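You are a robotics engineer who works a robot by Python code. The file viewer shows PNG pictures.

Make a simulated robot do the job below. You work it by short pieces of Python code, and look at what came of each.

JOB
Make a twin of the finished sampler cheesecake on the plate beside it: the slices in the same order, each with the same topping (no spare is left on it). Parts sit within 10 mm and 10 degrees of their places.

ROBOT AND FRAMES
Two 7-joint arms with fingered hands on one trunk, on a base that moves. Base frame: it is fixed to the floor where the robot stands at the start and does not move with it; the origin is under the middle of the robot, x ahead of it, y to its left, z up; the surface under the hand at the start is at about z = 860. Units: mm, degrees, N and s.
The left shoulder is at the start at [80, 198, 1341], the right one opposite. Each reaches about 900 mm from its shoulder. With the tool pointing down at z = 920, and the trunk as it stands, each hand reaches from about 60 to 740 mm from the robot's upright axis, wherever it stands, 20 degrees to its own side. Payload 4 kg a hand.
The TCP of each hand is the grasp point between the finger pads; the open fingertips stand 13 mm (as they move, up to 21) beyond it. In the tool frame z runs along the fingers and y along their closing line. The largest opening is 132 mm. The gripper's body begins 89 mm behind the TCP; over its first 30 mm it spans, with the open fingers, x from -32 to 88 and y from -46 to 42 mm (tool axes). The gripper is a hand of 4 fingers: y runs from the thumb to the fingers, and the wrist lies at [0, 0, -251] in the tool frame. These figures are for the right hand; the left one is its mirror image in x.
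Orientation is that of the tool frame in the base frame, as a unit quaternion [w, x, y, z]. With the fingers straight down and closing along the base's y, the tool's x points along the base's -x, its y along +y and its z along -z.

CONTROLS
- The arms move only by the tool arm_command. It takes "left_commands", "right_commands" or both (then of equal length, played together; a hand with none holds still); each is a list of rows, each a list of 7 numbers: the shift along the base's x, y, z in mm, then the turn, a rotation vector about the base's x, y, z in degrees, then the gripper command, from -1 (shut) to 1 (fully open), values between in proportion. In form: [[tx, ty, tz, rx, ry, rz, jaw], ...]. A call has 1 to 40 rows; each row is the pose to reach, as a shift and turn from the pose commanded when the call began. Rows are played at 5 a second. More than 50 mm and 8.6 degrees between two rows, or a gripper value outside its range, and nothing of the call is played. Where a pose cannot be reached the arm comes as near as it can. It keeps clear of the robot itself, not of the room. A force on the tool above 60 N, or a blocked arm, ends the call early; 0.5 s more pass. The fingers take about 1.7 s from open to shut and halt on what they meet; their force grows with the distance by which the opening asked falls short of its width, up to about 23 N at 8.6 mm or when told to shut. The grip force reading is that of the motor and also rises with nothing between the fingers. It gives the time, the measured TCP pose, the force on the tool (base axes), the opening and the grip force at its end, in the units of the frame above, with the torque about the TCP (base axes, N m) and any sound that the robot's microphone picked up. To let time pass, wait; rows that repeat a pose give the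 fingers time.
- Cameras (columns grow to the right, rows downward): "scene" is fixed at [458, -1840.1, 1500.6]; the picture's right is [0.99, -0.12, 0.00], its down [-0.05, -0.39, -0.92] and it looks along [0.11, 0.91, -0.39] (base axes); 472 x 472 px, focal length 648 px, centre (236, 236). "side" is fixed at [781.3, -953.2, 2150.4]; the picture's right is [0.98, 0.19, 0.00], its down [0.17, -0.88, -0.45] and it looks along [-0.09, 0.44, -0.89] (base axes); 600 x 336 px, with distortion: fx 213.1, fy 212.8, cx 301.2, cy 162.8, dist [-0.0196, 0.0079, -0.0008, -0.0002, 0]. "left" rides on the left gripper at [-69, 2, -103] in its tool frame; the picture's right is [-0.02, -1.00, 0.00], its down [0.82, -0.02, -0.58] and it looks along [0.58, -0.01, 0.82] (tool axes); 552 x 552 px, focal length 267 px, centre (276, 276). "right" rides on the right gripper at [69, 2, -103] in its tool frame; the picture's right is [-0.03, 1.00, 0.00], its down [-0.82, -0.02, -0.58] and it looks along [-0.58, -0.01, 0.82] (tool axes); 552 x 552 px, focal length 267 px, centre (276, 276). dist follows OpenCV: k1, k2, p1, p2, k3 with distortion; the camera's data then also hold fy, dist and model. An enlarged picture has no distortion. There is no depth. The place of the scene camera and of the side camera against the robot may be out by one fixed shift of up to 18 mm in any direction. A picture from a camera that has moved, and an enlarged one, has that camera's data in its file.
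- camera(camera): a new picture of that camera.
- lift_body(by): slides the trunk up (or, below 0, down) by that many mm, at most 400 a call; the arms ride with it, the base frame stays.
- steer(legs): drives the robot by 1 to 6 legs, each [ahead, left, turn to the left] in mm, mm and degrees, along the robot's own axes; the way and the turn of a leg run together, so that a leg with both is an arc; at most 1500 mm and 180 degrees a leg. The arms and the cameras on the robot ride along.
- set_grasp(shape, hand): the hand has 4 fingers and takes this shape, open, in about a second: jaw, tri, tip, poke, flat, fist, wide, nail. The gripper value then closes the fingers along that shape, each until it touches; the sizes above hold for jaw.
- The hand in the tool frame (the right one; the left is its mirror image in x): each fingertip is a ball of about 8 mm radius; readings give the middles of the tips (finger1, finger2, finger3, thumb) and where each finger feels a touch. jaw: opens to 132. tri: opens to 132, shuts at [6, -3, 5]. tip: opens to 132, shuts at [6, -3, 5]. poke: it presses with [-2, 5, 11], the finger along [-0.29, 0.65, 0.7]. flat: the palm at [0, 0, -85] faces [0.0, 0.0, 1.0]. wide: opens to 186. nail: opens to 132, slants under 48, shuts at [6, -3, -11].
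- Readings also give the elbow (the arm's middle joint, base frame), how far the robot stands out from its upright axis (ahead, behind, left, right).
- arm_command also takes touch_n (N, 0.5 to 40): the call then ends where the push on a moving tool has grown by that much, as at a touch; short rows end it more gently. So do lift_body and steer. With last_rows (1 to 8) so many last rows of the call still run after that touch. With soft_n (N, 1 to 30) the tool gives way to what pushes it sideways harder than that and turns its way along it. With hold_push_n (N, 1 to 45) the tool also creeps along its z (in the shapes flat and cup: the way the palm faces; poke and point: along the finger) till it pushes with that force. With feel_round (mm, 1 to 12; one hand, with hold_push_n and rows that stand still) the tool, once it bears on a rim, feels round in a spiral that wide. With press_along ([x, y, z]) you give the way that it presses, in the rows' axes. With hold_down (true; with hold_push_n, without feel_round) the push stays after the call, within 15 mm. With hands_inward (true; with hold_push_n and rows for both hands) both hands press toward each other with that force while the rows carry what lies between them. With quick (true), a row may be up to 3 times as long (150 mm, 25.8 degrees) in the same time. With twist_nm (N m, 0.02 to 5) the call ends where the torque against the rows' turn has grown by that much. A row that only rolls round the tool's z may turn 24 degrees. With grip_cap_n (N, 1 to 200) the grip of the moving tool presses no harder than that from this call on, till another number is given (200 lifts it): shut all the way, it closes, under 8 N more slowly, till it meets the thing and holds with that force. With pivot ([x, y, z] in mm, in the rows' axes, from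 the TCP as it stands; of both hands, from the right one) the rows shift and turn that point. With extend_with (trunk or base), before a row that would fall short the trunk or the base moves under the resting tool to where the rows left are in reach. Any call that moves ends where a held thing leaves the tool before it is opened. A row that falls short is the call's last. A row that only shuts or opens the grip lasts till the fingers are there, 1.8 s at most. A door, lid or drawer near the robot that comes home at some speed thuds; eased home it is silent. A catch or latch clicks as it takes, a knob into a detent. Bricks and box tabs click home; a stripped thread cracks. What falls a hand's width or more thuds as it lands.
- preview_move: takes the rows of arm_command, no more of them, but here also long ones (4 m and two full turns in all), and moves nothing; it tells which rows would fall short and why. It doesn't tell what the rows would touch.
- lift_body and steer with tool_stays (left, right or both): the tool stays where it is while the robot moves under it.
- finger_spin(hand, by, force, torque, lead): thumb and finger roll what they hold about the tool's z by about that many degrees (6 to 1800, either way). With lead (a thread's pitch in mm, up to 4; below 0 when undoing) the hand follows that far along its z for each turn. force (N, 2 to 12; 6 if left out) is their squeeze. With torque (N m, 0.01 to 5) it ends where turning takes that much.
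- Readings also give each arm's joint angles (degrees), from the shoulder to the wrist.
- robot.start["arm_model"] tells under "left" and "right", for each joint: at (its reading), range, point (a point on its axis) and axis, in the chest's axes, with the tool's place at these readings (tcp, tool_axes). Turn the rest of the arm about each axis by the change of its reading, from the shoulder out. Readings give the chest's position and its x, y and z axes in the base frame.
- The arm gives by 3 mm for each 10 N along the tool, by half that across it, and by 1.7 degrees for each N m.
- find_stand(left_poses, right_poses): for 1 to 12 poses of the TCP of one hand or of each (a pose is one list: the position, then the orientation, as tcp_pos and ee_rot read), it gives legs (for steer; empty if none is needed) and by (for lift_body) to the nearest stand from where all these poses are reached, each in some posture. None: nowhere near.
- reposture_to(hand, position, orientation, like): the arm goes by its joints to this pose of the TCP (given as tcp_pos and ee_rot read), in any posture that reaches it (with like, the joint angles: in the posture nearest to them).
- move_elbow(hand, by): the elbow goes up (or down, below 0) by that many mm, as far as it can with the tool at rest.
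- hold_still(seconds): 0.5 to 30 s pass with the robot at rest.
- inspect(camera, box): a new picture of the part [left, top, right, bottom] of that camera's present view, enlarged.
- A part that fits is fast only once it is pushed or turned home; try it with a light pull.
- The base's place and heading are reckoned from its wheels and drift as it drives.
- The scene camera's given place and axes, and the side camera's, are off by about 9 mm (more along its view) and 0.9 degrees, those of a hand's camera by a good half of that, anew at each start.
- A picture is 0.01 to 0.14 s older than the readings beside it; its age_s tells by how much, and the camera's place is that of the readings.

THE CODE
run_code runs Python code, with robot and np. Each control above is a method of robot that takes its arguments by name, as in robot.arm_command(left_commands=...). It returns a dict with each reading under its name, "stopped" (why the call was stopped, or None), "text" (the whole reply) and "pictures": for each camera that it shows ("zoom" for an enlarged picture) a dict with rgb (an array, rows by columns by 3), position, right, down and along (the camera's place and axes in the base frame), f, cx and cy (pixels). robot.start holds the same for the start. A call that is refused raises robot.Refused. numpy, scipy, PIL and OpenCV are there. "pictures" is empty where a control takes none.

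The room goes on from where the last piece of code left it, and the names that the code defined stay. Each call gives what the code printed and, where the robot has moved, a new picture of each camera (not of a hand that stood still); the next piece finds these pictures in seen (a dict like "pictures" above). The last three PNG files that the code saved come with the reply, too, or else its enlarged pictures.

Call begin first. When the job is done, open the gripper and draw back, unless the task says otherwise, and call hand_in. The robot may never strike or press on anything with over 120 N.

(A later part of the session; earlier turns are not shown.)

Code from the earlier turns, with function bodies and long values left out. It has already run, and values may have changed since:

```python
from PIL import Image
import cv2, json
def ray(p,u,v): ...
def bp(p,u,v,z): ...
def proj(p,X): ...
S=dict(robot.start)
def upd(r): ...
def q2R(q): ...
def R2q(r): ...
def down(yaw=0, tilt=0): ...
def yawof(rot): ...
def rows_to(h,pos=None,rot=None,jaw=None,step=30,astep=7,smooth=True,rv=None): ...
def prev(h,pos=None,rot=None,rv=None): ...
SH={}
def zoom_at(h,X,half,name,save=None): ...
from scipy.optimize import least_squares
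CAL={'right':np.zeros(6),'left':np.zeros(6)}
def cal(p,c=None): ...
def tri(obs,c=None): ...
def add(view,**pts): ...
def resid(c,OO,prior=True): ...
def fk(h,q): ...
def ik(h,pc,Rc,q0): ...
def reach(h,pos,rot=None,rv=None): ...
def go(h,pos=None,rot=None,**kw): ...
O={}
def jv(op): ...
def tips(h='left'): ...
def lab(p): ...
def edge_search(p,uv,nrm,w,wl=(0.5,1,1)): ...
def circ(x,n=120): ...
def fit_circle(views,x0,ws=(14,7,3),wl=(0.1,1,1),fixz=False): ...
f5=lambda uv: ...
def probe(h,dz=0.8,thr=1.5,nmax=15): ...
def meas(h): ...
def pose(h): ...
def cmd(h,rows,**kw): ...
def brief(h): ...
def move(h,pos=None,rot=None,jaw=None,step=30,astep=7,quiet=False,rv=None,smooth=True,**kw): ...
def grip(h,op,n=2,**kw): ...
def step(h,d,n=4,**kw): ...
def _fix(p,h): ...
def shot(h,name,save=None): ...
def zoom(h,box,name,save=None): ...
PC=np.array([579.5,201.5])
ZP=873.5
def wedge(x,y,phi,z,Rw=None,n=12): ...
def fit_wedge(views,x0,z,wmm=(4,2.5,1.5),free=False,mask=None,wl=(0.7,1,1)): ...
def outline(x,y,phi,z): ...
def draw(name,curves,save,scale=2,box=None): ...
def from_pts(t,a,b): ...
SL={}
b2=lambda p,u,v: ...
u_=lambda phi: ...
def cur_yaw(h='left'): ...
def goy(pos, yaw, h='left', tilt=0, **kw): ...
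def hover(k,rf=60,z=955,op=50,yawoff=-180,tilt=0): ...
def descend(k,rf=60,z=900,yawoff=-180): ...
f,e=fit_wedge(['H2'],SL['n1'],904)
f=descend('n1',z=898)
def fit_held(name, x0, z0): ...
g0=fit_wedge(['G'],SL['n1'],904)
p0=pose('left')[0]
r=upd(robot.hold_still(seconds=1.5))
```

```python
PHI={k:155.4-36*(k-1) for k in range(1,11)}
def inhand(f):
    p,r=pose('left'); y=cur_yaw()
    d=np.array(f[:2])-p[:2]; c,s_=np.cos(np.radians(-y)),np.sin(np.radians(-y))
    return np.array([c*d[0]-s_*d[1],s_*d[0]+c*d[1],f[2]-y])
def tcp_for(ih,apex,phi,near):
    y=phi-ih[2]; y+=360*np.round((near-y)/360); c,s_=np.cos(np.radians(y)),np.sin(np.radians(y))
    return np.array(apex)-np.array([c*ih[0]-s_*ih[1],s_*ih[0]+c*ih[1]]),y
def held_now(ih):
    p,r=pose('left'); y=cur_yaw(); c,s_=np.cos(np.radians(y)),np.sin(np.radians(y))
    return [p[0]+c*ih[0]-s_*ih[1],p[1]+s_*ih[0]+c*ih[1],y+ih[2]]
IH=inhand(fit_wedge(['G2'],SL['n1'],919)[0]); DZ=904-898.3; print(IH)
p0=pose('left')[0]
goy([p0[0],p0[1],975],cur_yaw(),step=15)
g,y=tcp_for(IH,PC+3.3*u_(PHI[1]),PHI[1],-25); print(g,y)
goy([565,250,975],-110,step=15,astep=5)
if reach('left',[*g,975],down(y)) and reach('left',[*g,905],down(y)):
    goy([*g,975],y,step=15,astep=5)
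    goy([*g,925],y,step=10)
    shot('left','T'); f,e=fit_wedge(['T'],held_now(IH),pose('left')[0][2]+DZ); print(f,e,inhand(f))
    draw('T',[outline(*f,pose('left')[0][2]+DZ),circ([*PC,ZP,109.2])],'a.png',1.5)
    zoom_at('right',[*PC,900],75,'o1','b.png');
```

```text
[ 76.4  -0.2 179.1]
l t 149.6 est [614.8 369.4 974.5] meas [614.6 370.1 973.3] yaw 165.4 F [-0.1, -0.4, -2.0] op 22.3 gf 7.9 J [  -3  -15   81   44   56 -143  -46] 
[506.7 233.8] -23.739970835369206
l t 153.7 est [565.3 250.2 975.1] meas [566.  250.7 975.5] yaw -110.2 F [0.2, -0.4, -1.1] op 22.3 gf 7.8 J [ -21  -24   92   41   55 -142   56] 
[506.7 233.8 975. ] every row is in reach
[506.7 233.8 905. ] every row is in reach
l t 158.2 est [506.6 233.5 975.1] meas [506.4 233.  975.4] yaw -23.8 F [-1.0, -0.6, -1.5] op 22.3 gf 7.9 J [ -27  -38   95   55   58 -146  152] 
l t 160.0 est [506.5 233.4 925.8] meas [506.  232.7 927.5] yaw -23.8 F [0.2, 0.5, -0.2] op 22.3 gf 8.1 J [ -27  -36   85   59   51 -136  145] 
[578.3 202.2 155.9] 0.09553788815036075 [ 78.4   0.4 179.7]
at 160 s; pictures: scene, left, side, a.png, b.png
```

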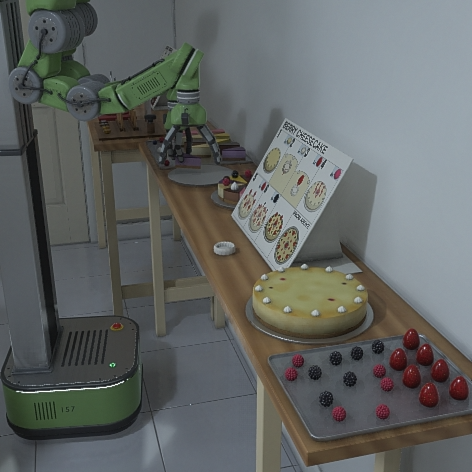

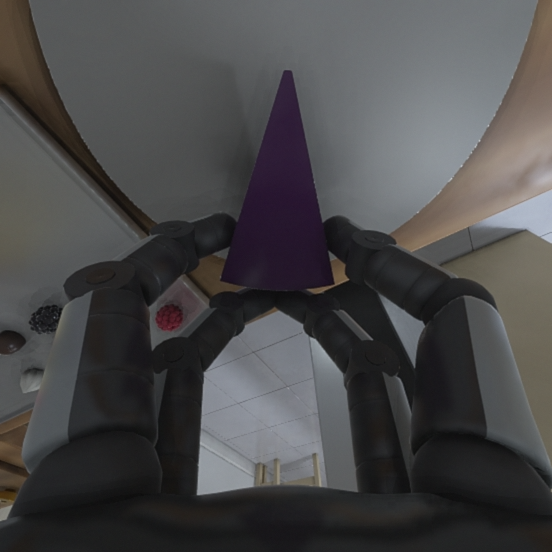

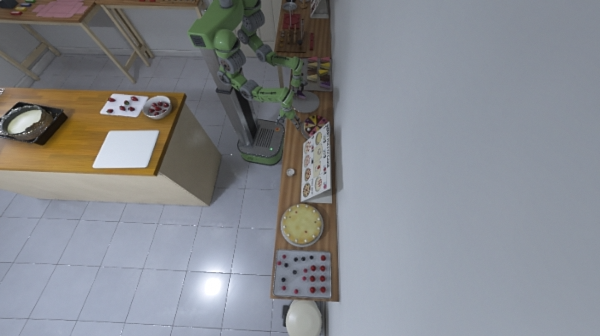

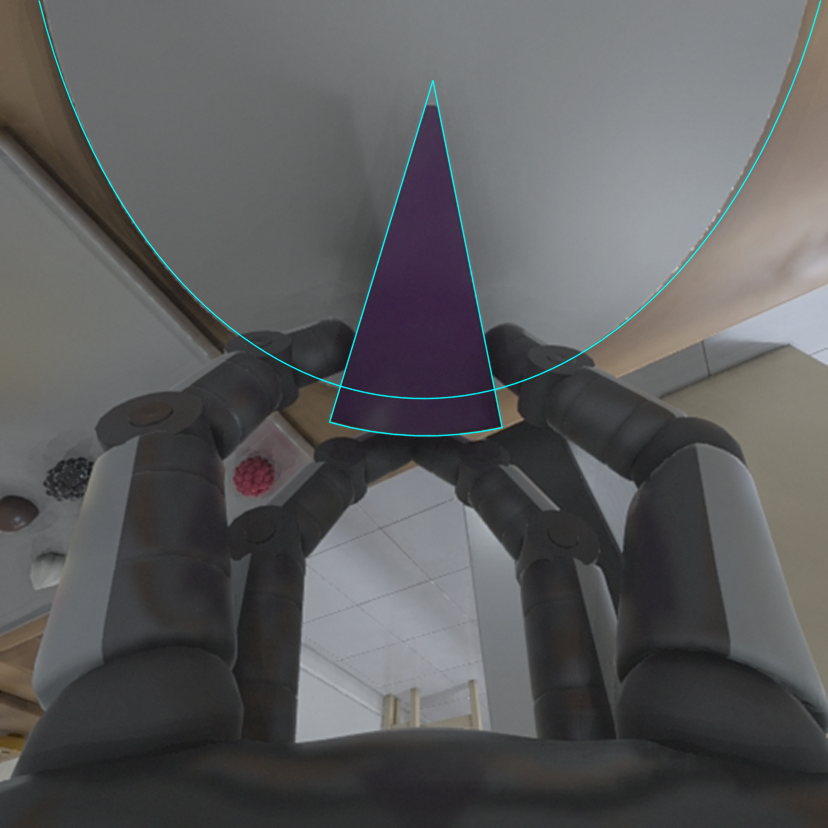

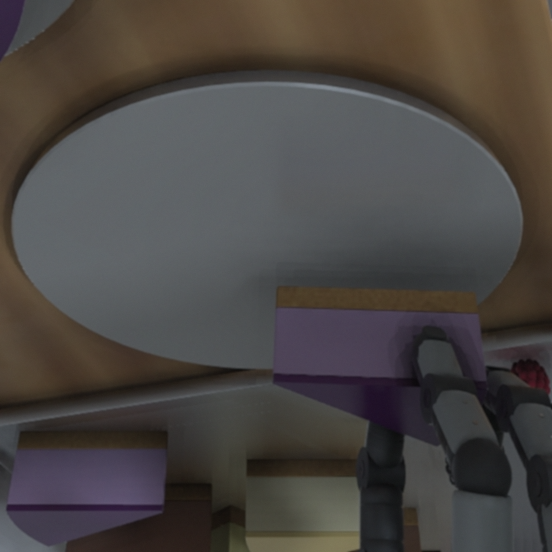

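```python
np.set_printoptions(precision=2)
for n in ['A','B','D','P90','P172','H','H2','G','G2','T']:
    p=SH[n]; print(n,p['R'].T@(np.array(p['position'])-p['tcp']),57.3*p['R'].T@np.array(p['along']),57.3*p['R'].T@np.array(p['right']), 57.3*p['R'][:,2])
np.set_printoptions(precision=1)
Image.fromarray(np.hstack([draw(n,[],None,3,[190,50,370,310]) for n in('G2','T')])).save('a.png')
```

```text
A [ -70.53    4.   -103.28] [33.04 -0.92 46.81] [ -1.53 -57.28  -0.04] [  0.01  -0.11 -57.3 ]
B [ -70.99    1.82 -102.41] [33.19 -0.92 46.7 ] [ -1.54 -57.28  -0.03] [ -0.32   0.   -57.3 ]
D [ -69.23    0.06 -102.17] [32.94 -0.94 46.88] [ -1.55 -57.28  -0.06] [ -0.23  -0.1  -57.3 ]
P90 [ -69.1     1.61 -103.2 ] [32.98 -0.81 46.85] [ -1.42 -57.28   0.02] [  0.    -0.16 -57.3 ]
P172 [ -68.38    1.66 -102.02] [33.14 -0.89 46.74] [ -1.47 -57.28  -0.04] [  0.12  -0.11 -57.3 ]
H [ -71.05    1.32 -104.32] [33.11 -0.78 46.76] [ -1.41 -57.28   0.06] [ -0.    -0.03 -57.3 ]
H2 [ -69.35    2.43 -101.58] [33.04 -0.84 46.81] [ -1.35 -57.28  -0.08] [ -0.04  -0.03 -57.3 ]
G [ -68.12    1.62 -103.71] [33.   -0.83 46.83] [ -1.36 -57.29  -0.05] [ -0.03  -0.06 -57.3 ]
G2 [ -68.89    2.23 -103.41] [33.05 -0.79 46.8 ] [ -1.31 -57.29  -0.05] [ -0.02  -0.08 -57.3 ]
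T [ -70.98    2.22 -103.03] [32.97 -0.86 46.86] [ -1.48 -57.29  -0.02] [  0.01   0.03 -57.3 ]
at 160 s; pictures: a.png
```

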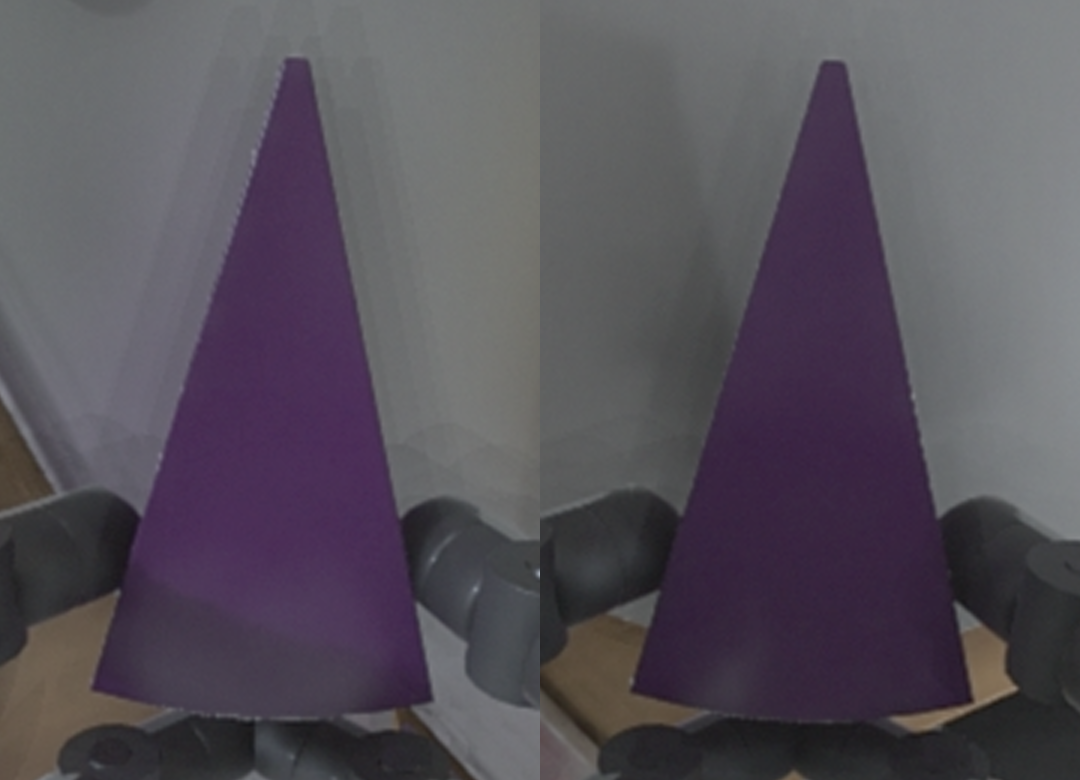

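```python
ls=[p for p in SH.values() if p['cam']=='left' and 'R' in p]
MNT={'position':np.mean([p['R'].T@(np.array(p['position'])-p['tcp']) for p in ls],0)}
for k in('right','down','along'):
    v=np.mean([p['R'].T@np.array(p[k]) for p in ls],0); MNT[k]=v/np.linalg.norm(v)
print(MNT)
_fix0=_fix
def _fix(p,h):
    p=_fix0(p,h)
    if h=='left':
        p['position']=p['tcp']+p['R']@MNT['position']
        for k in('right','down','along'): p[k]=p['R']@MNT[k]
    return p
shot('left','T'); f,e=fit_wedge(['T'],held_now(IH),pose('left')[0][2]+DZ); IH=inhand(f); print(f,e,IH)
print(fit_circle(['T'],[*PC,ZP,109.2],(6,3),fixz=True))
g,y=tcp_for(IH,PC+3.3*u_(PHI[1]),PHI[1],-25)
goy([*g,911],y,step=4)
def setdown(thr=0.0,dz=0.8,nmax=16):
    for i in range(nmax):
        r=step('left',[0,0,-dz],5); f=r['left_mean force']; print('%.1f:%.1f'%(pose('left')[0][2],f[2]),end='  ')
        if f[2]>thr: break
    print()
setdown(0.2)
shot('left','T2'); f,e=fit_wedge(['T2'],held_now(IH),pose('left')[0][2]+DZ); print(f,e,inhand(f))
zoom_at('right',[*PC,900],75,'o1','b.png');
```

```text
{'position': array([ -69.4,    2.1, -103.2]), 'right': array([-0., -1., -0.]), 'down': array([ 0.8, -0. , -0.6]), 'along': array([ 0.6, -0. ,  0.8])}
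[576.6 202.8 155.8] 0.08664018052699321 [ 76.5   0.2 179.6]
(array([575.2, 204.7, 873.5, 107.7]), np.float64(0.15081918516289822))
l t 161.5 est [507.2 233.9 910.9] meas [508.4 233.6 910.5] yaw -24.2 F [0.0, -0.1, -0.6] op 22.3 gf 7.9 J [ -27  -35   82   59   49 -134  142] 
910.1:-0.7  909.3:-1.1  908.5:-0.5  907.7:-0.8  906.8:-1.1  906.2:-0.5  905.5:-0.5  904.9:0.8  
[576.7 202.8 155.2] 0.09118689489592754 [ 76.3   0.1 179.6]
at 170 s; pictures: scene, left, side, b.png
```

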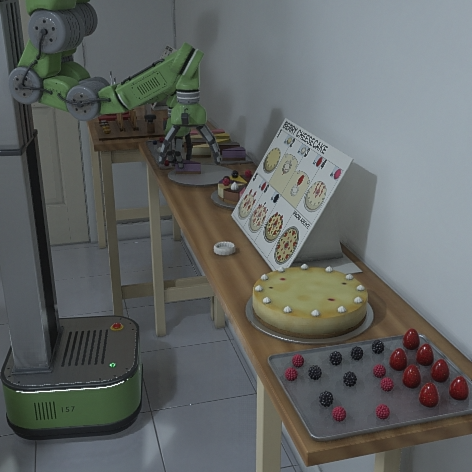

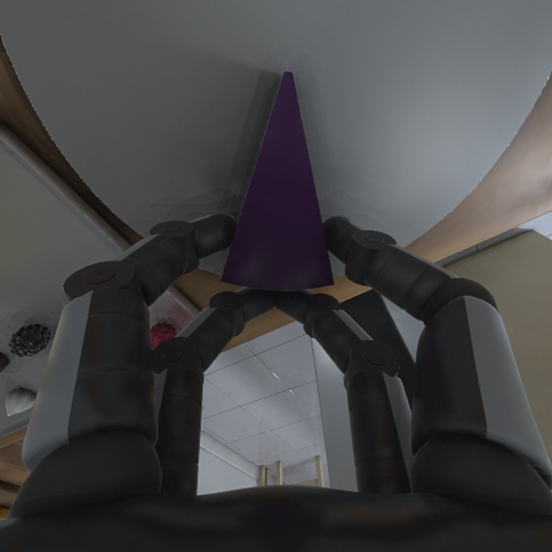

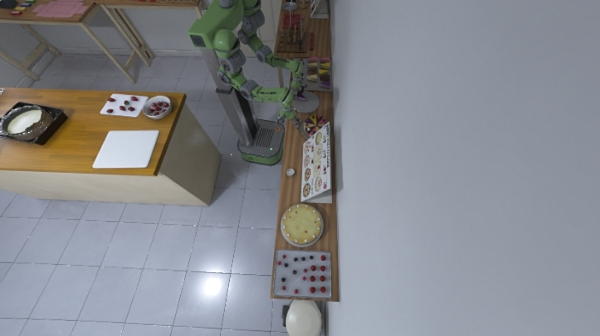

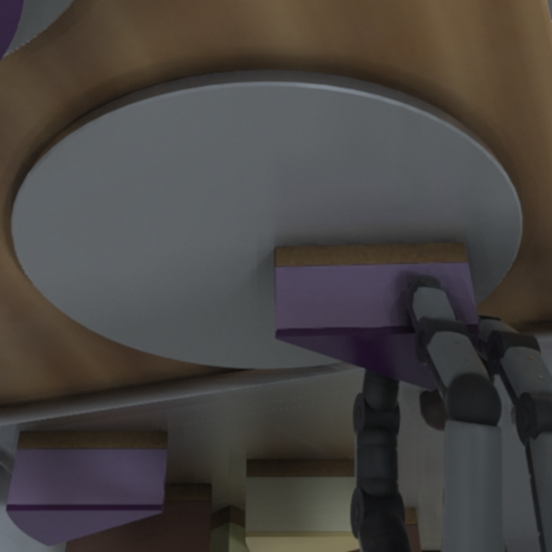

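```python
ZC=911.0
def release(op=50):
    cmd('left',[[0,0,0,0,0,0,jv(o)] for o in np.linspace(S['left_opening']-2,op,6)]+[[0,0,0,0,0,0,jv(op)]]*3); tips()
def rise(z,step=8):
    p=pose('left')[0]; goy([p[0],p[1],z],cur_yaw(),step=step)
release()
shot('left','T3'); print(fit_wedge(['T3'],f,ZC))
rise(990,12)
CAKE={}
shot('left','T4'); f,e=fit_wedge(['T4'],f,ZC); print(f,e); CAKE[1]=f
print(fit_circle(['T4'],[*PC,ZP,109.2],(6,3),fixz=True))
draw('T4',[outline(*f,ZC),circ([*PC,ZP,109.2])],'a.png',1.5);
```

```text
jaw open 49.2 gf 0.1 [[-18.4, 33.0, 5.1], [18.0, 33.1, 5.8], [17.6, -33.2, 4.7], [-17.9, -32.5, 5.0]] {'left_touch': [[-17.1, 21.2, 4.6], None, None, [-17.1, -20.6, 5.3]]}
(array([576.7, 203. , 155.2]), 0.15267560135016828)
l t 176.0 est [507.4 234.1 989.9] meas [508.1 233.5 989.7] yaw -24.3 F [0.1, -0.3, 0.1] op 49.2 gf 0.1 J [ -27  -38   96   56   62 -150  154] 
[576.  203.  155.3] 0.1561330557765741
(array([576.3, 204.1, 873.5, 108.9]), np.float64(0.13315082506166104))
at 176 s; pictures: scene, left, side, a.png
```

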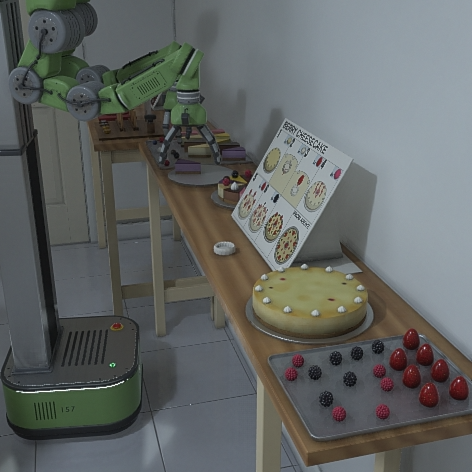

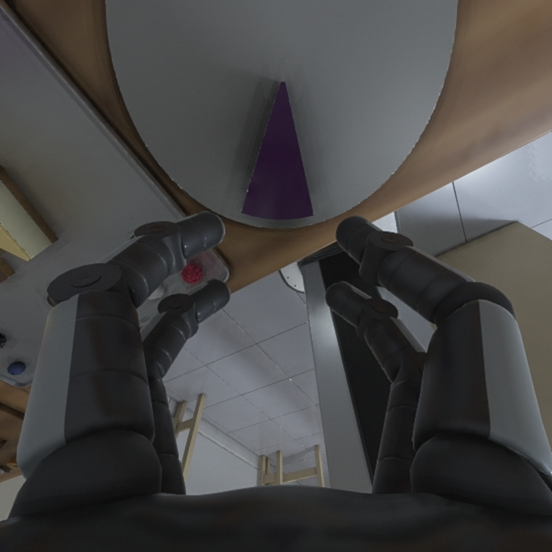

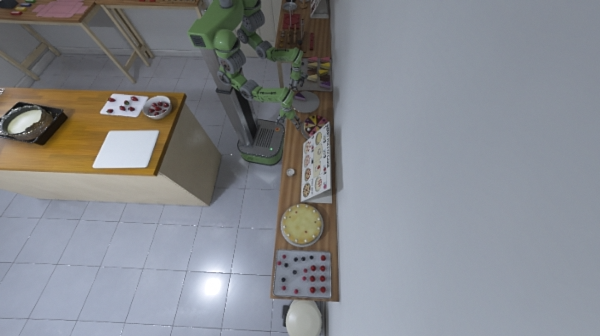

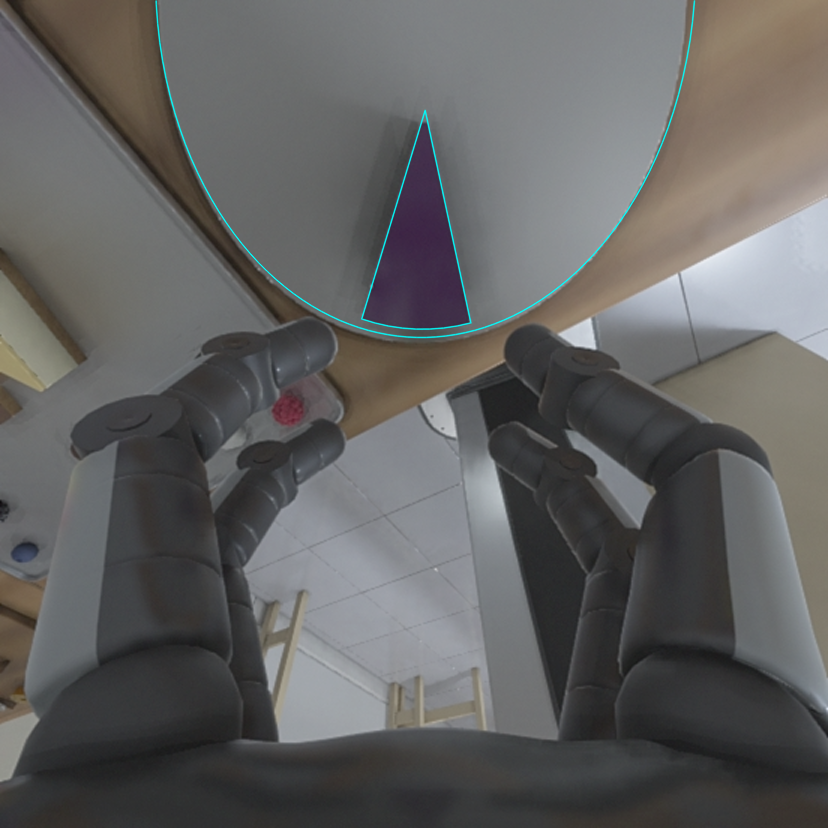

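```python
PV=['P90','P172','P250','P265','P990','P950','P990b','P990c','T4']
for n,p in SH.items():
    if p['cam']=='left' and 'R' in p and n in('P990','P950','P990b','P990c'):
        p['position']=p['tcp']+p['R']@MNT['position']
        for k in('right','down','along'): p[k]=p['R']@MNT[k]
ED={}
for n in PV:
    x,_=fit_circle([n],[*PC,ZP,109.2],(8,4,3),fixz=True)
    p=cal(SH[n]); uv=proj(p,circ(x)); t=np.roll(uv,-1,0)-np.roll(uv,1,0); t/=np.linalg.norm(t,axis=1)[:,None]; nr=np.c_[t[:,1],-t[:,0]]
    e,g=edge_search(SH[n],uv,nr,3,(0.1,1,1)); m=(g>1.5)&(np.abs(((e-uv)*nr).sum(1))<1.2); ED[n]=e[m]
ptool=dict(cam='left',R=np.eye(3),f=267.3,cx=276,cy=276,**MNT)
FT=np.array([[-18,32.8,5],[-18,-32.8,5],[18,32.8,5],[18,-32.8,5.]]); FU=np.array([(208.7,230),(353.3,234),(215.3,294.7),(340.7,296)])
def F(x):
    c=x[:6]; e=[]
    for i,n in enumerate(PV):
        p=cal(SH[n],c); d=np.array(p['along'])+np.outer((ED[n][:,0]-276)/p['f'],p['right'])+np.outer((ED[n][:,1]-276)/p['f'],p['down'])
        o=np.array(p['position'])+x[10+3*i:13+3*i]; X=o+d*((x[8]-o[2])/d[:,2])[:,None]
        e+=list((np.hypot(X[:,0]-x[6],X[:,1]-x[7])-x[9])/1.0)
    e+=list(x[10:]/0.6); e+=[(x[8]-873.3)/1.0]
    e+=list(resid(c,O,False)*0.15)
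    e+=list((proj(cal(ptool,c),FT)-FU).ravel()/2.0)
    return np.r_[e,c[:3]/3,c[3:]/0.4]
x0=np.r_[CAL['left'],PC,ZP,109.2,np.zeros(3*len(PV))]
s=least_squares(F,x0); np.set_printoptions(precision=2)
print(x0[:10],'\n',s.x[:10],s.x[10:].reshape(-1,3).T, (F(x0)**2).sum(),(s.fun**2).sum())
print(proj(cal(ptool,x0[:6]),FT)-FU,proj(cal(ptool,s.x[:6]),FT)-FU,np.std(resid(s.x[:6],O,False))*.5)
np.set_printoptions(precision=1)
```

```text
[  0.97   1.06   0.05  -0.24  -0.24  -0.24 579.5  201.5  873.5  109.2 ] 
 [ -0.79   0.87  -1.01  -0.29  -0.3   -0.03 578.47 202.   872.97 109.77] [[ 1.05 -0.31 -0.29 -0.61  0.28 -0.2   0.53 -0.65  0.2 ]
 [ 0.05 -0.44 -0.06  0.34  0.5   0.93  0.46 -0.64 -1.13]
 [ 0.04  0.61 -0.45  1.13 -1.08 -0.63 -0.36  0.8   0.06]] 1562.2754031545655 93.4893210579102
[[-2.8  -3.14]
 [ 1.69 -2.83]
 [-0.96 -3.28]
 [ 0.46 -1.34]] [[-1.54  0.01]
 [ 0.61 -0.2 ]
 [ 0.22 -1.46]
 [-0.02  0.14]] 0.6758020493905122
at 176 s; pictures: none, as the robot has not moved
```

```python
CAL['left']=s.x[:6].copy(); PC=s.x[6:8].copy(); ZP=873.0; RP=109.8
print(fit_wedge(['T3','T4'],CAKE[1],ZC,free=True))
for k in SL:
    if k!='n1':
        f,e=fit_wedge(['Az','B','D'],SL[k],905.5,free=True); print(k,f,e); SL[k]=list(f[:3])
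goy([580,400,990],-171,quiet=True)
f=hover('n2',op=48)
```

```text
(array([578. , 202.1, 155. , 909.7,  85.4]), 0.1398599136372627)
n2 [540.6 444.9   8.8 903.6  85.8] 0.25926710752672333
n3 [528.7 518.1   8.6 901.9  86.1] 0.3412826867383443
n4 [517.6 590.5   8.9 902.8  86.5] 0.2691921570627589
f3 [ 711.2  548.7 -158.1  902.7   85.7] 0.16863083007087576
f4 [622.8 606.6   8.7 902.3  87.7] 0.25094047705318717
f2 [646.8 460.9   8.9 903.3  84.3] 0.2097185194753367
f1 [658.2 388.6   8.8 903.8  85.1] 0.14730844442589988
n5 [503.1 663.6   8.8 901.2  89.5] 0.23081968415421067
f5 [610.  679.2   9.  901.8  89.2] 0.28659730537645733
l t 182.5 est [618.  457.2 989.1] meas [618.9 457.8 987.4] yaw -171.1 F [-0.8, -0.6, 0.3] op 47.5 gf 0.2 J [   8   -8   67   57   68 -157  -22] 
l t 183.7 est [617.6 457.1 955.1] meas [617.5 457.5 955.3] yaw -171.2 F [-0.1, 1.1, 0.1] op 47.5 gf 0.0 J [   8   -6   58   62   62 -150  -28] 
n2 was [540.6 444.9   8.8] now [540.5 445.9   8.8] 0.08217761478362581
at 184 s; pictures: scene, left, side, a.png
```

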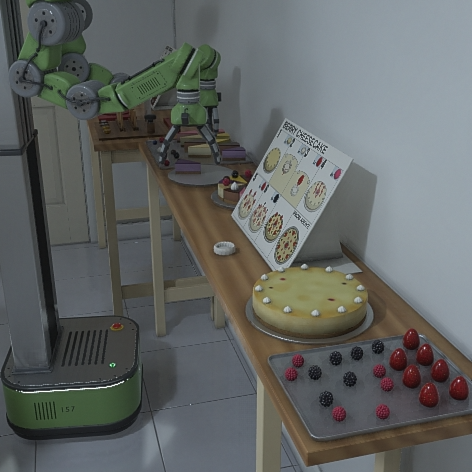

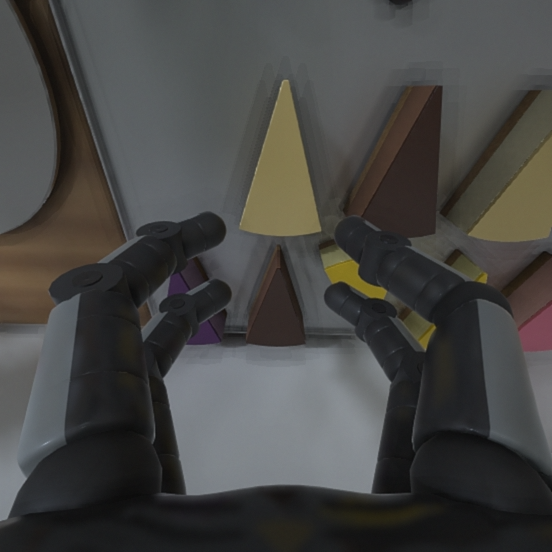

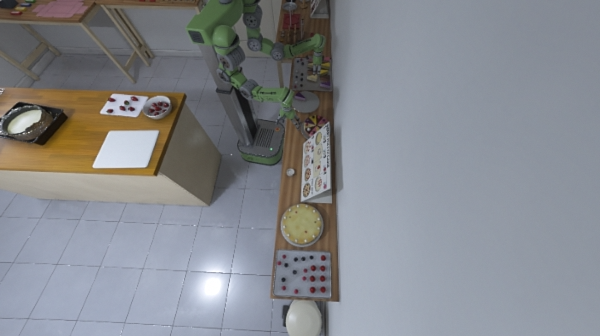

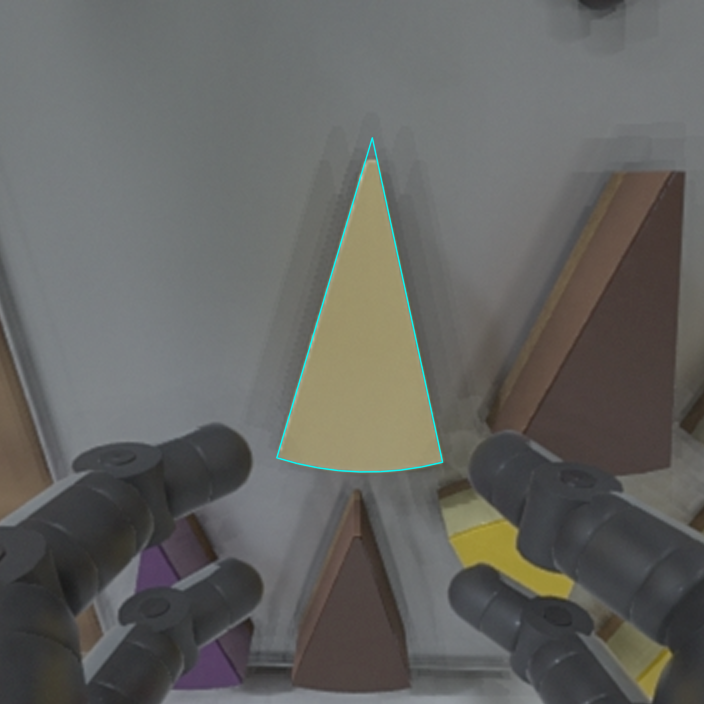

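```python
RW=85.2; ZS=903.4; ZC=910.0
def d_wedge(Pt,w,ztop):
    # distance of points to a wedge prism
    c,s_=np.cos(np.radians(w[2])),np.sin(np.radians(w[2])); d=Pt[:,:2]-np.array(w[:2])
    q=np.c_[d@[c,s_],d@[-s_,c]]
    a=np.radians(np.linspace(-18,18,13)); poly=np.r_[[[4.5,1.45],[4.5,-1.45]],np.c_[RW*np.cos(a),RW*np.sin(a)]].astype(np.float32)
    dh=np.array([-cv2.pointPolygonTest(poly,(float(x),float(y)),True) for x,y in q]); dv=Pt[:,2]-ztop
    return np.where((dh>0)&(dv>0),np.hypot(dh,dv),np.maximum(dh,dv))
def finger_pts(pos,rot,op,op2=None):
    out=[]
    for fx,o in((-18,op),(18,op if op2 is None else op2)):
        sl=np.interp(o,[0,20,40,55,130],[15,13.5,10.5,6.5,0]); up=np.sqrt(18.3**2-sl**2)
        for sg in(1,-1):
            y=o/2+8; P_=[[fx,sg*(y+sl*t),5-up*t,8+1.2*t] for t in(0,.33,.66,1)]+[[fx,sg*(y+sl+18*t),5-up-32*t,9.5] for t in(.25,.5,1)]
            P_=np.array(P_); out.append(np.c_[rot.apply(P_[:,:3])+pos,P_[:,3]])
    return out
ONTRAY=set(SL)-{'n1'}
def clearance(pos,rot,op,op2=None,skip=()):
    res={}
    for nm,w,z in [(k,SL[k],ZS) for k in ONTRAY]+[(k,CAKE[k],ZC) for k in CAKE]:
        if nm in skip: continue
        d=[float(np.min(d_wedge(Fp,w,z)-Fp[:,3])) for Fp in finger_pts(np.array(pos,float),rot,op,op2)]
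        if min(d)<12: res[nm]=np.round(d,1).tolist()
    return res
CAKE[1]=fit_wedge(['T3','T4'],CAKE[1],ZC)[0]
SL['n2']=list(fit_wedge(['H'],SL['n2'],ZS)[0]); print(SL['n2'],CAKE[1])
for k in('n3','f2','f3','f1'): print(k,np.array(SL[k]),fit_wedge(['H'],SL[k],ZS))
x,y,phi=SL['n2']
for rf in(58,59,60):
    g=np.array([x,y])+(rf+18)*u_(phi); print(rf,clearance([*g,898.5],down(phi-180),47),clearance([*g,898.5],down(phi-180),38,0))
```

```text
[np.float64(540.383810688694), np.float64(445.8958773670247), np.float64(8.74662100354465)] [577.9 202.1 155. ]
n3 [528.7 518.1   8.6] (array([528.6, 517.8,   8.7]), 0.13624196191276658)
f2 [646.8 460.9   8.9] (array([645.7, 462.3,   8.5]), 0.13068967341991475)
f3 [ 711.2  548.7 -158.1] (array([ 711. ,  545.7, -160.6]), 0.17994067438169098)
f1 [658.2 388.6   8.8] (array([657.3, 389.6,   8.8]), 0.10709819881138742)
58 {'n3': [73.3, 5.4, 71.3, 7.1], 'n2': [4.0, 4.0, 6.0, 6.0], 'f3': [74.7, 37.4, 57.4, 4.4]} {'f2': [51.2, 52.3, 10.7, 11.7], 'n3': [69.0, 6.9, 48.3, 15.5], 'n2': [-0.2, -0.2, 1.2, 1.2], 'f3': [71.4, 37.9, 35.3, 9.8]}
59 {'n3': [73.0, 5.1, 71.5, 8.0], 'n2': [3.7, 3.7, 6.9, 6.9], 'f3': [74.1, 36.5, 57.2, 3.5]} {'f2': [50.2, 51.4, 9.8, 10.8], 'n3': [68.7, 6.6, 48.6, 16.1], 'n2': [-0.6, -0.6, 2.2, 2.2], 'f3': [70.7, 37.0, 34.9, 9.0]}
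60 {'n3': [72.8, 4.8, 71.7, 8.8], 'n2': [3.4, 3.4, 7.8, 7.8], 'f3': [73.5, 35.5, 56.9, 2.6]} {'f2': [49.3, 50.6, 8.8, 9.9], 'n3': [68.4, 6.3, 48.8, 16.6], 'n2': [-0.9, -0.9, 3.2, 3.2], 'f3': [70.0, 36.0, 34.5, 8.3]}
at 184 s; pictures: none, as the robot has not moved
```

```python
def close(cap=8,nmax=6):
    for i in range(nmax):
        r=grip('left',0,n=3,grip_cap_n=cap)
        if S['left_finger_force']>cap*0.8: break
    r=grip('left',0,n=2,grip_cap_n=cap)
    print('closed',S['left_opening'],S['left_finger_force'],[t[1] for t in S['left_fingertips']],r.get('left_touch'),r.get('left_mean force'))
    return S['left_finger_force']>cap*0.7
def pick(k,rf=59,z=898.3,yawoff=-180):
    global IH,DZ,ZG
    f=descend(k,rf,z,yawoff)
    if S['stopped']: raise RuntimeError('touched on the way down')
    assert close()
    ZG=pose('left')[0][2]; DZ=ZS-ZG
    shot('left','G'); f0,e=fit_wedge(['G'],f,ZS)
    rise(ZG+15,3)
    r=upd(robot.hold_still(seconds=0.8)); 
    shot('left','G2'); f1,e=fit_wedge(['G2'],f0,pose('left')[0][2]+DZ); IH=inhand(f1); print('lifted',f0,f1,e,IH,r['left_mean force'])
    Image.fromarray(np.hstack([draw('G',[outline(*f0,ZS)],None,1.5,[100,0,452,352]),draw('G2',[outline(*f1,pose('left')[0][2]+DZ)],None,1.5,[100,0,452,352])])).save('a.png')
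    assert r['left_mean force'][2]<-0.35 and e<0.4
    ONTRAY.discard(k)
pick('n2')
```

```text
l t 186.8 est [616.5 457.7 898.4] meas [616.5 457.9 898.8] yaw -171.3 F [0.2, -0.1, -0.2] op 47.5 gf 0.0 J [   9   -4   46   66   52 -137  -38] 
n2 was [540.4 445.9   8.7] now [541.2 445.9   8.7] 0.0657972603837041
closed 20.2 7.9 [26.0, 7.6, -3.9, -22.9] [[-16.9, 20.5, 4.9], None, None, [-16.9, -17.8, 4.8]] [0.14, 0.09, 0.32]
l t 192.7 est [616.2 457.9 913.4] meas [615.6 458.1 912.9] yaw -171.3 F [0.6, 1.0, -1.0] op 20.2 gf 7.6 J [   9   -5   49   66   54 -140  -36] 
lifted [542.4 445.2   8.8] [542.3 445.4   8.7] 0.1281681242524358 [ 75.    1.2 180. ] [-0.08, 0.4, -0.83]
at 194 s; pictures: scene, left, side, a.png
```

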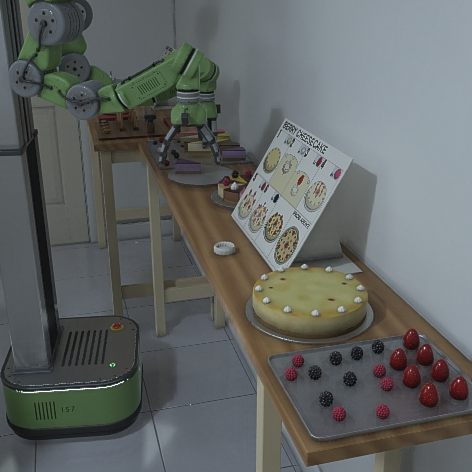

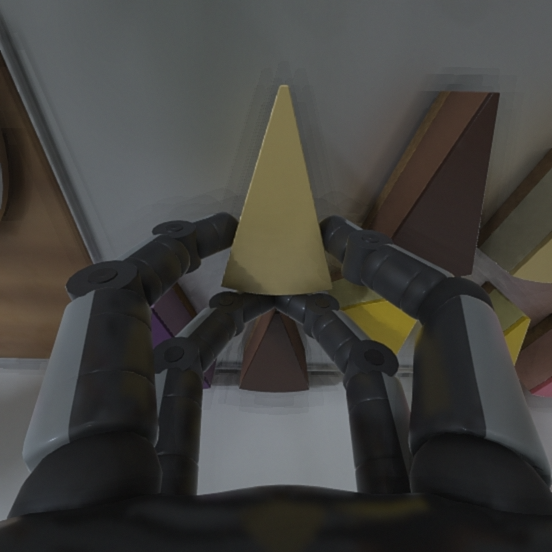

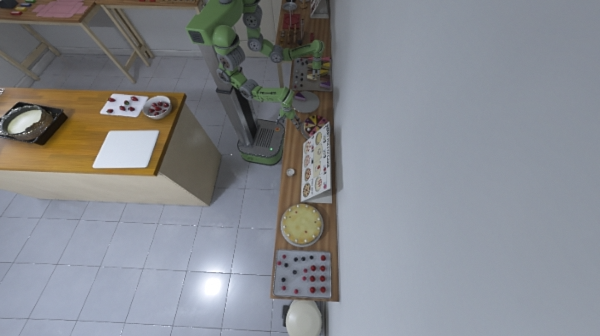

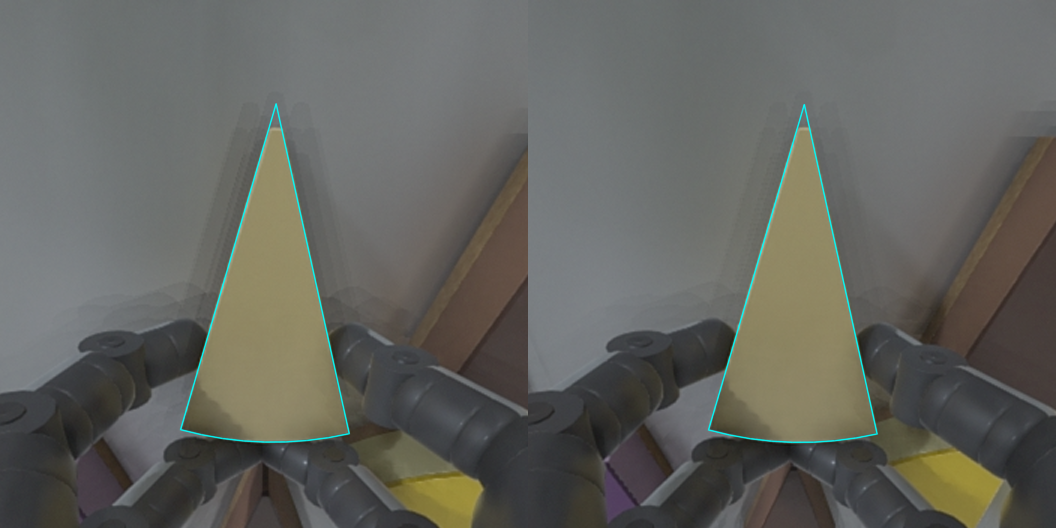

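```python
CC=PC+1.2*u_(-25)
def carry(k,d=2.8,near=None,zc=975):
    global IH
    near=PHI[k]-180 if near is None else near
    rise(zc,15)
    g,y=tcp_for(IH,CC+d*u_(PHI[k]),PHI[k],near)
    goy([*g,zc],y,step=15,astep=5)
    goy([*g,952],y,step=10,quiet=True)
    shot('left','T'); f,e=fit_wedge(['T'],held_now(IH),pose('left')[0][2]+DZ); ih=inhand(f); print('inhand',IH,ih,e)
    assert np.abs(ih-IH).max()<2.5
    IH=ih
    for j in CAKE: print(' ',j,CAKE[j],fit_wedge(['T'],CAKE[j],ZC))
    g,y=tcp_for(IH,CC+d*u_(PHI[k]),PHI[k],near)
    print('clear',clearance([*g,ZG+6.7],down(y),47))
    return g,y
def place(k,g,y,op=47):
    goy([*g,925],y,step=6,quiet=True)
    goy([*g,ZG+6.7+2.5],y,step=3,touch_n=3.0)
    if S['stopped']: raise RuntimeError('touched')
    setdown(0.2,nmax=8)
    f=held_now(IH)
    release(op)
    shot('left','T3'); f,e=fit_wedge(['T3'],f,ZC); print('released',f,e)
    rise(960,10)
    shot('left','T4'); CAKE[k],e=fit_wedge(['T3','T4'],f,ZC); print(k,CAKE[k],e)
    draw('T4',[outline(*CAKE[j],ZC) for j in CAKE]+[circ([*PC,ZP,RP])],'a.png',1.5)
g,y=carry(5)
place(5,g,y)
```

```text
l t 195.3 est [616.1 457.8 974.7] meas [616.  457.5 974. ] yaw -171.2 F [-0.5, -0.6, -1.1] op 20.2 gf 7.3 J [   8   -8   64   58   64 -153  -25] 
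l t 199.6 est [655.7 217.9 974.5] meas [656.1 217.6 973.4] yaw -168.7 F [0.5, -0.4, -0.4] op 20.2 gf 8.1 J [ -21    8   59   42   53 -139   -4] 
inhand [ 75.    1.2 180. ] [ 74.5   1.1 180. ] 0.11075464082923656
  1 [577.9 202.1 155. ] (array([577.7, 202.1, 154.7]), 0.011560888574072626)
clear {}
l t 204.4 est [655.  217.5 907.6] meas [654.8 216.8 907.3] yaw -168.6 F [-0.9, 0.3, -0.9] op 20.2 gf 8.4 J [ -21    9   48   44   45 -126  -13] 
906.9:-0.8  906.3:-0.8  905.7:-0.3  905.2:1.6  
jaw open 46.7 gf 0.0 [[-17.6, 31.1, 4.6], [18.1, 31.7, 4.7], [18.2, -30.9, 5.8], [-18.4, -30.4, 4.6]] {'left_touch': [[-17.3, 20.2, 5.0], None, None, [-17.2, -17.9, 5.4]]}
released [583.2 201.9  11.4] 0.39574325785724107
l t 213.7 est [654.9 217.7 959.8] meas [653.9 217.8 959.4] yaw -168.6 F [0.1, -0.5, 0.4] op 46.7 gf 0.0 J [ -21    8   57   42   51 -136   -7] 
5 [583.2 202.3  11.2] 0.3631638866164803
at 214 s; pictures: scene, left, side, a.png
```

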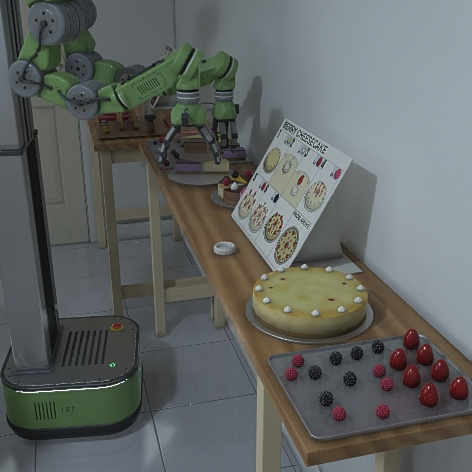

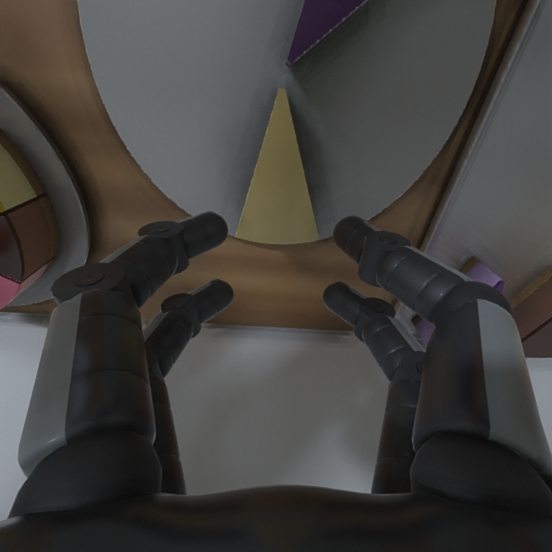

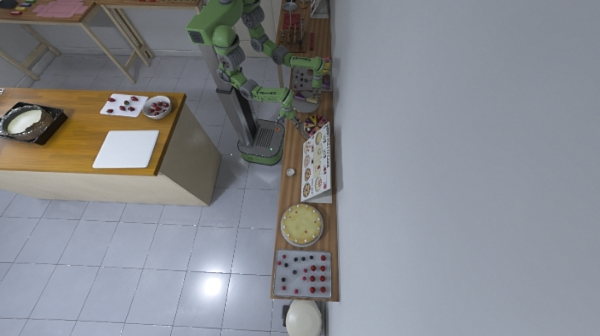

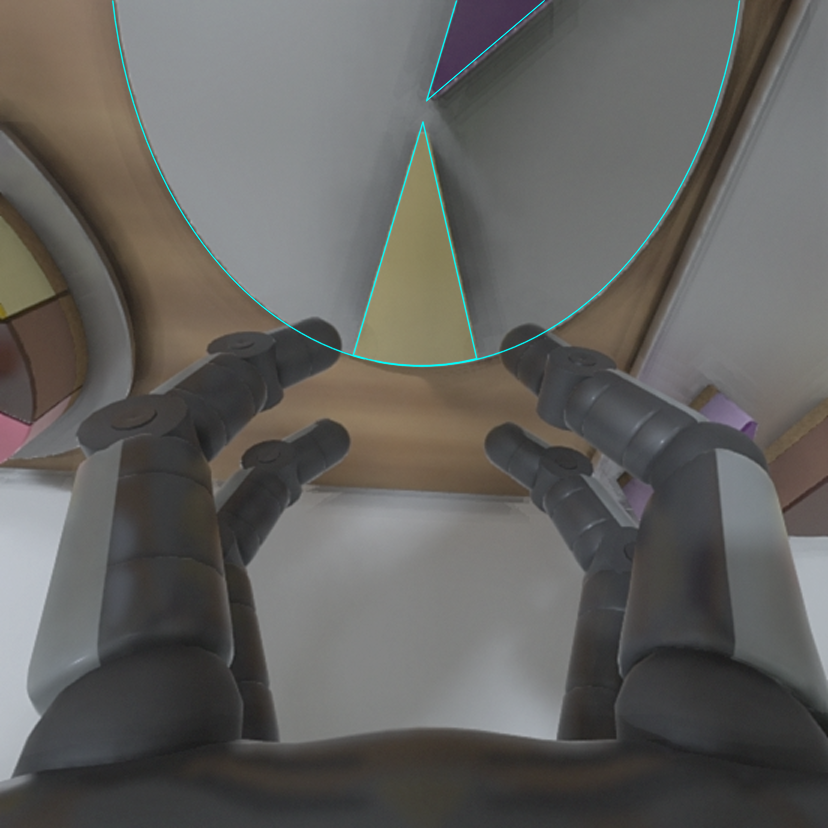

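```python
rise(975,15)
f=hover('n3',rf=26,op=48); SL['n3']=list(f)
x,y,phi=f; g=np.array([x,y])+44*u_(phi); print(clearance([*g,898.5],down(phi-180),48))
f=descend('n3',26,898.3)
```

```text
l t 214.9 est [654.9 217.7 974.9] meas [655.  217.8 974.6] yaw -168.6 F [0.1, 0.0, -0.4] op 46.7 gf 0.0 J [ -21    8   60   40   53 -138   -5] 
l t 218.4 est [571.9 525.2 974.6] meas [571.1 526.3 973.9] yaw -171.4 F [0.1, 0.2, 0.8] op 48.0 gf 0.0 J [  19  -18   74   58   62 -150  -38] 
l t 219.0 est [572.4 524.4 955.2] meas [573.  523.6 955.6] yaw -171.4 F [0.1, -0.1, 0.3] op 48.0 gf 0.0 J [  19  -17   70   60   59 -146  -41] 
n3 was [528.7 518.1   8.6] now [530.1 520.2   8.3] 0.1698839324373025
{'n3': [14.4, 14.4, 3.3, 3.3], 'n4': [82.1, 12.6, 71.6, 2.9]}
l t 222.5 est [573.7 526.6 898.6] meas [574.  526.7 899.3] yaw -171.8 F [0.2, 0.6, -0.3] op 48.0 gf 0.0 J [  19  -14   57   63   50 -134  -51] 
n3 was [530.1 520.2   8.3] now [528.7 521.2   7.7] 0.4215777617790407
at 223 s; pictures: scene, left, side, a.png
```

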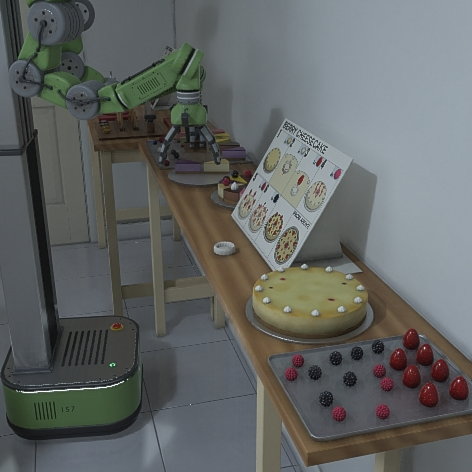

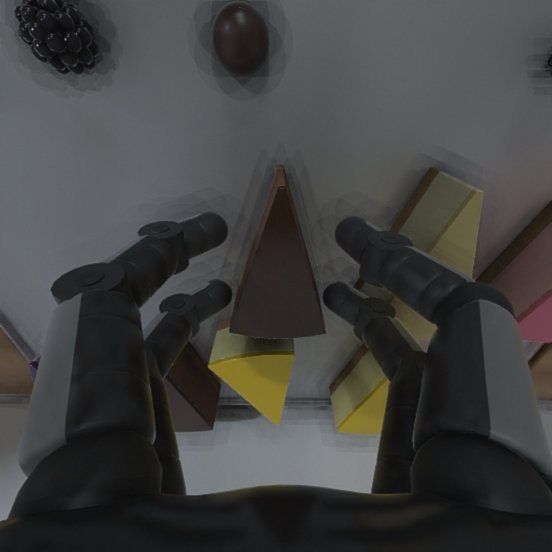

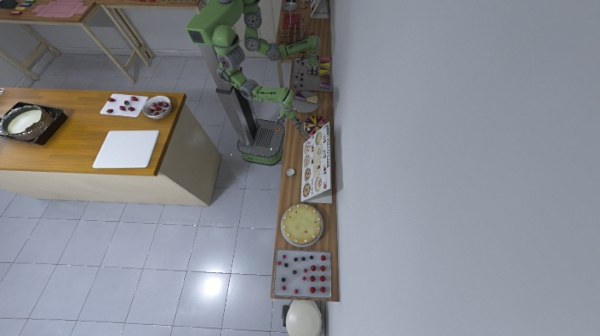

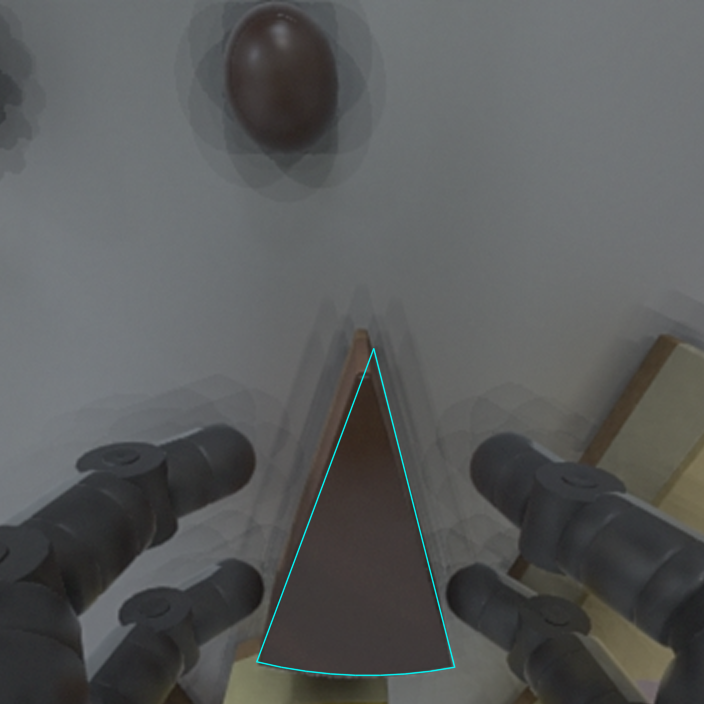

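```python
def pick4(k,f):
    global IH,DZ,ZG
    assert close()
    ZG=pose('left')[0][2]; DZ=ZS-ZG
    shot('left','G'); f0,e=fit_wedge(['G'],f,ZS)
    rise(ZG+15,3)
    r=upd(robot.hold_still(seconds=0.8)); 
    shot('left','G2'); f1,e=fit_wedge(['G2'],f0,pose('left')[0][2]+DZ); IH=inhand(f1); print('lifted',f0,f1,e,IH,r['left_mean force'])
    Image.fromarray(np.hstack([draw('G',[outline(*f0,ZS)],None,1.5,[100,50,452,402]),draw('G2',[outline(*f1,pose('left')[0][2]+DZ)],None,1.5,[100,50,452,402])])).save('b.png')
    assert r['left_mean force'][2]<-0.35
pick4('n3',[529.5,520,8.4])
```

```text
closed 23.3 8.3 [14.0, 27.1, -24.2, -14.1] [[-16.8, 8.8, 5.4], [19.7, 22.0, 5.2], [20.0, -19.7, 5.1], [-17.0, -8.8, 3.8]] [-0.33, 0.09, 0.15]
l t 227.2 est [573.7 526.7 913.6] meas [573.5 526.6 913.3] yaw -171.9 F [-0.3, 0.4, -1.5] op 23.3 gf 8.2 J [  19  -15   60   62   52 -137  -49] 
lifted [530.5 521.7   6.5] [530.3 521.3   6.7] 0.2682986727514923 [ 43.7  -0.8 178.5] [0.09, -0.09, -0.71]
at 228 s; pictures: scene, left, side, b.png
```

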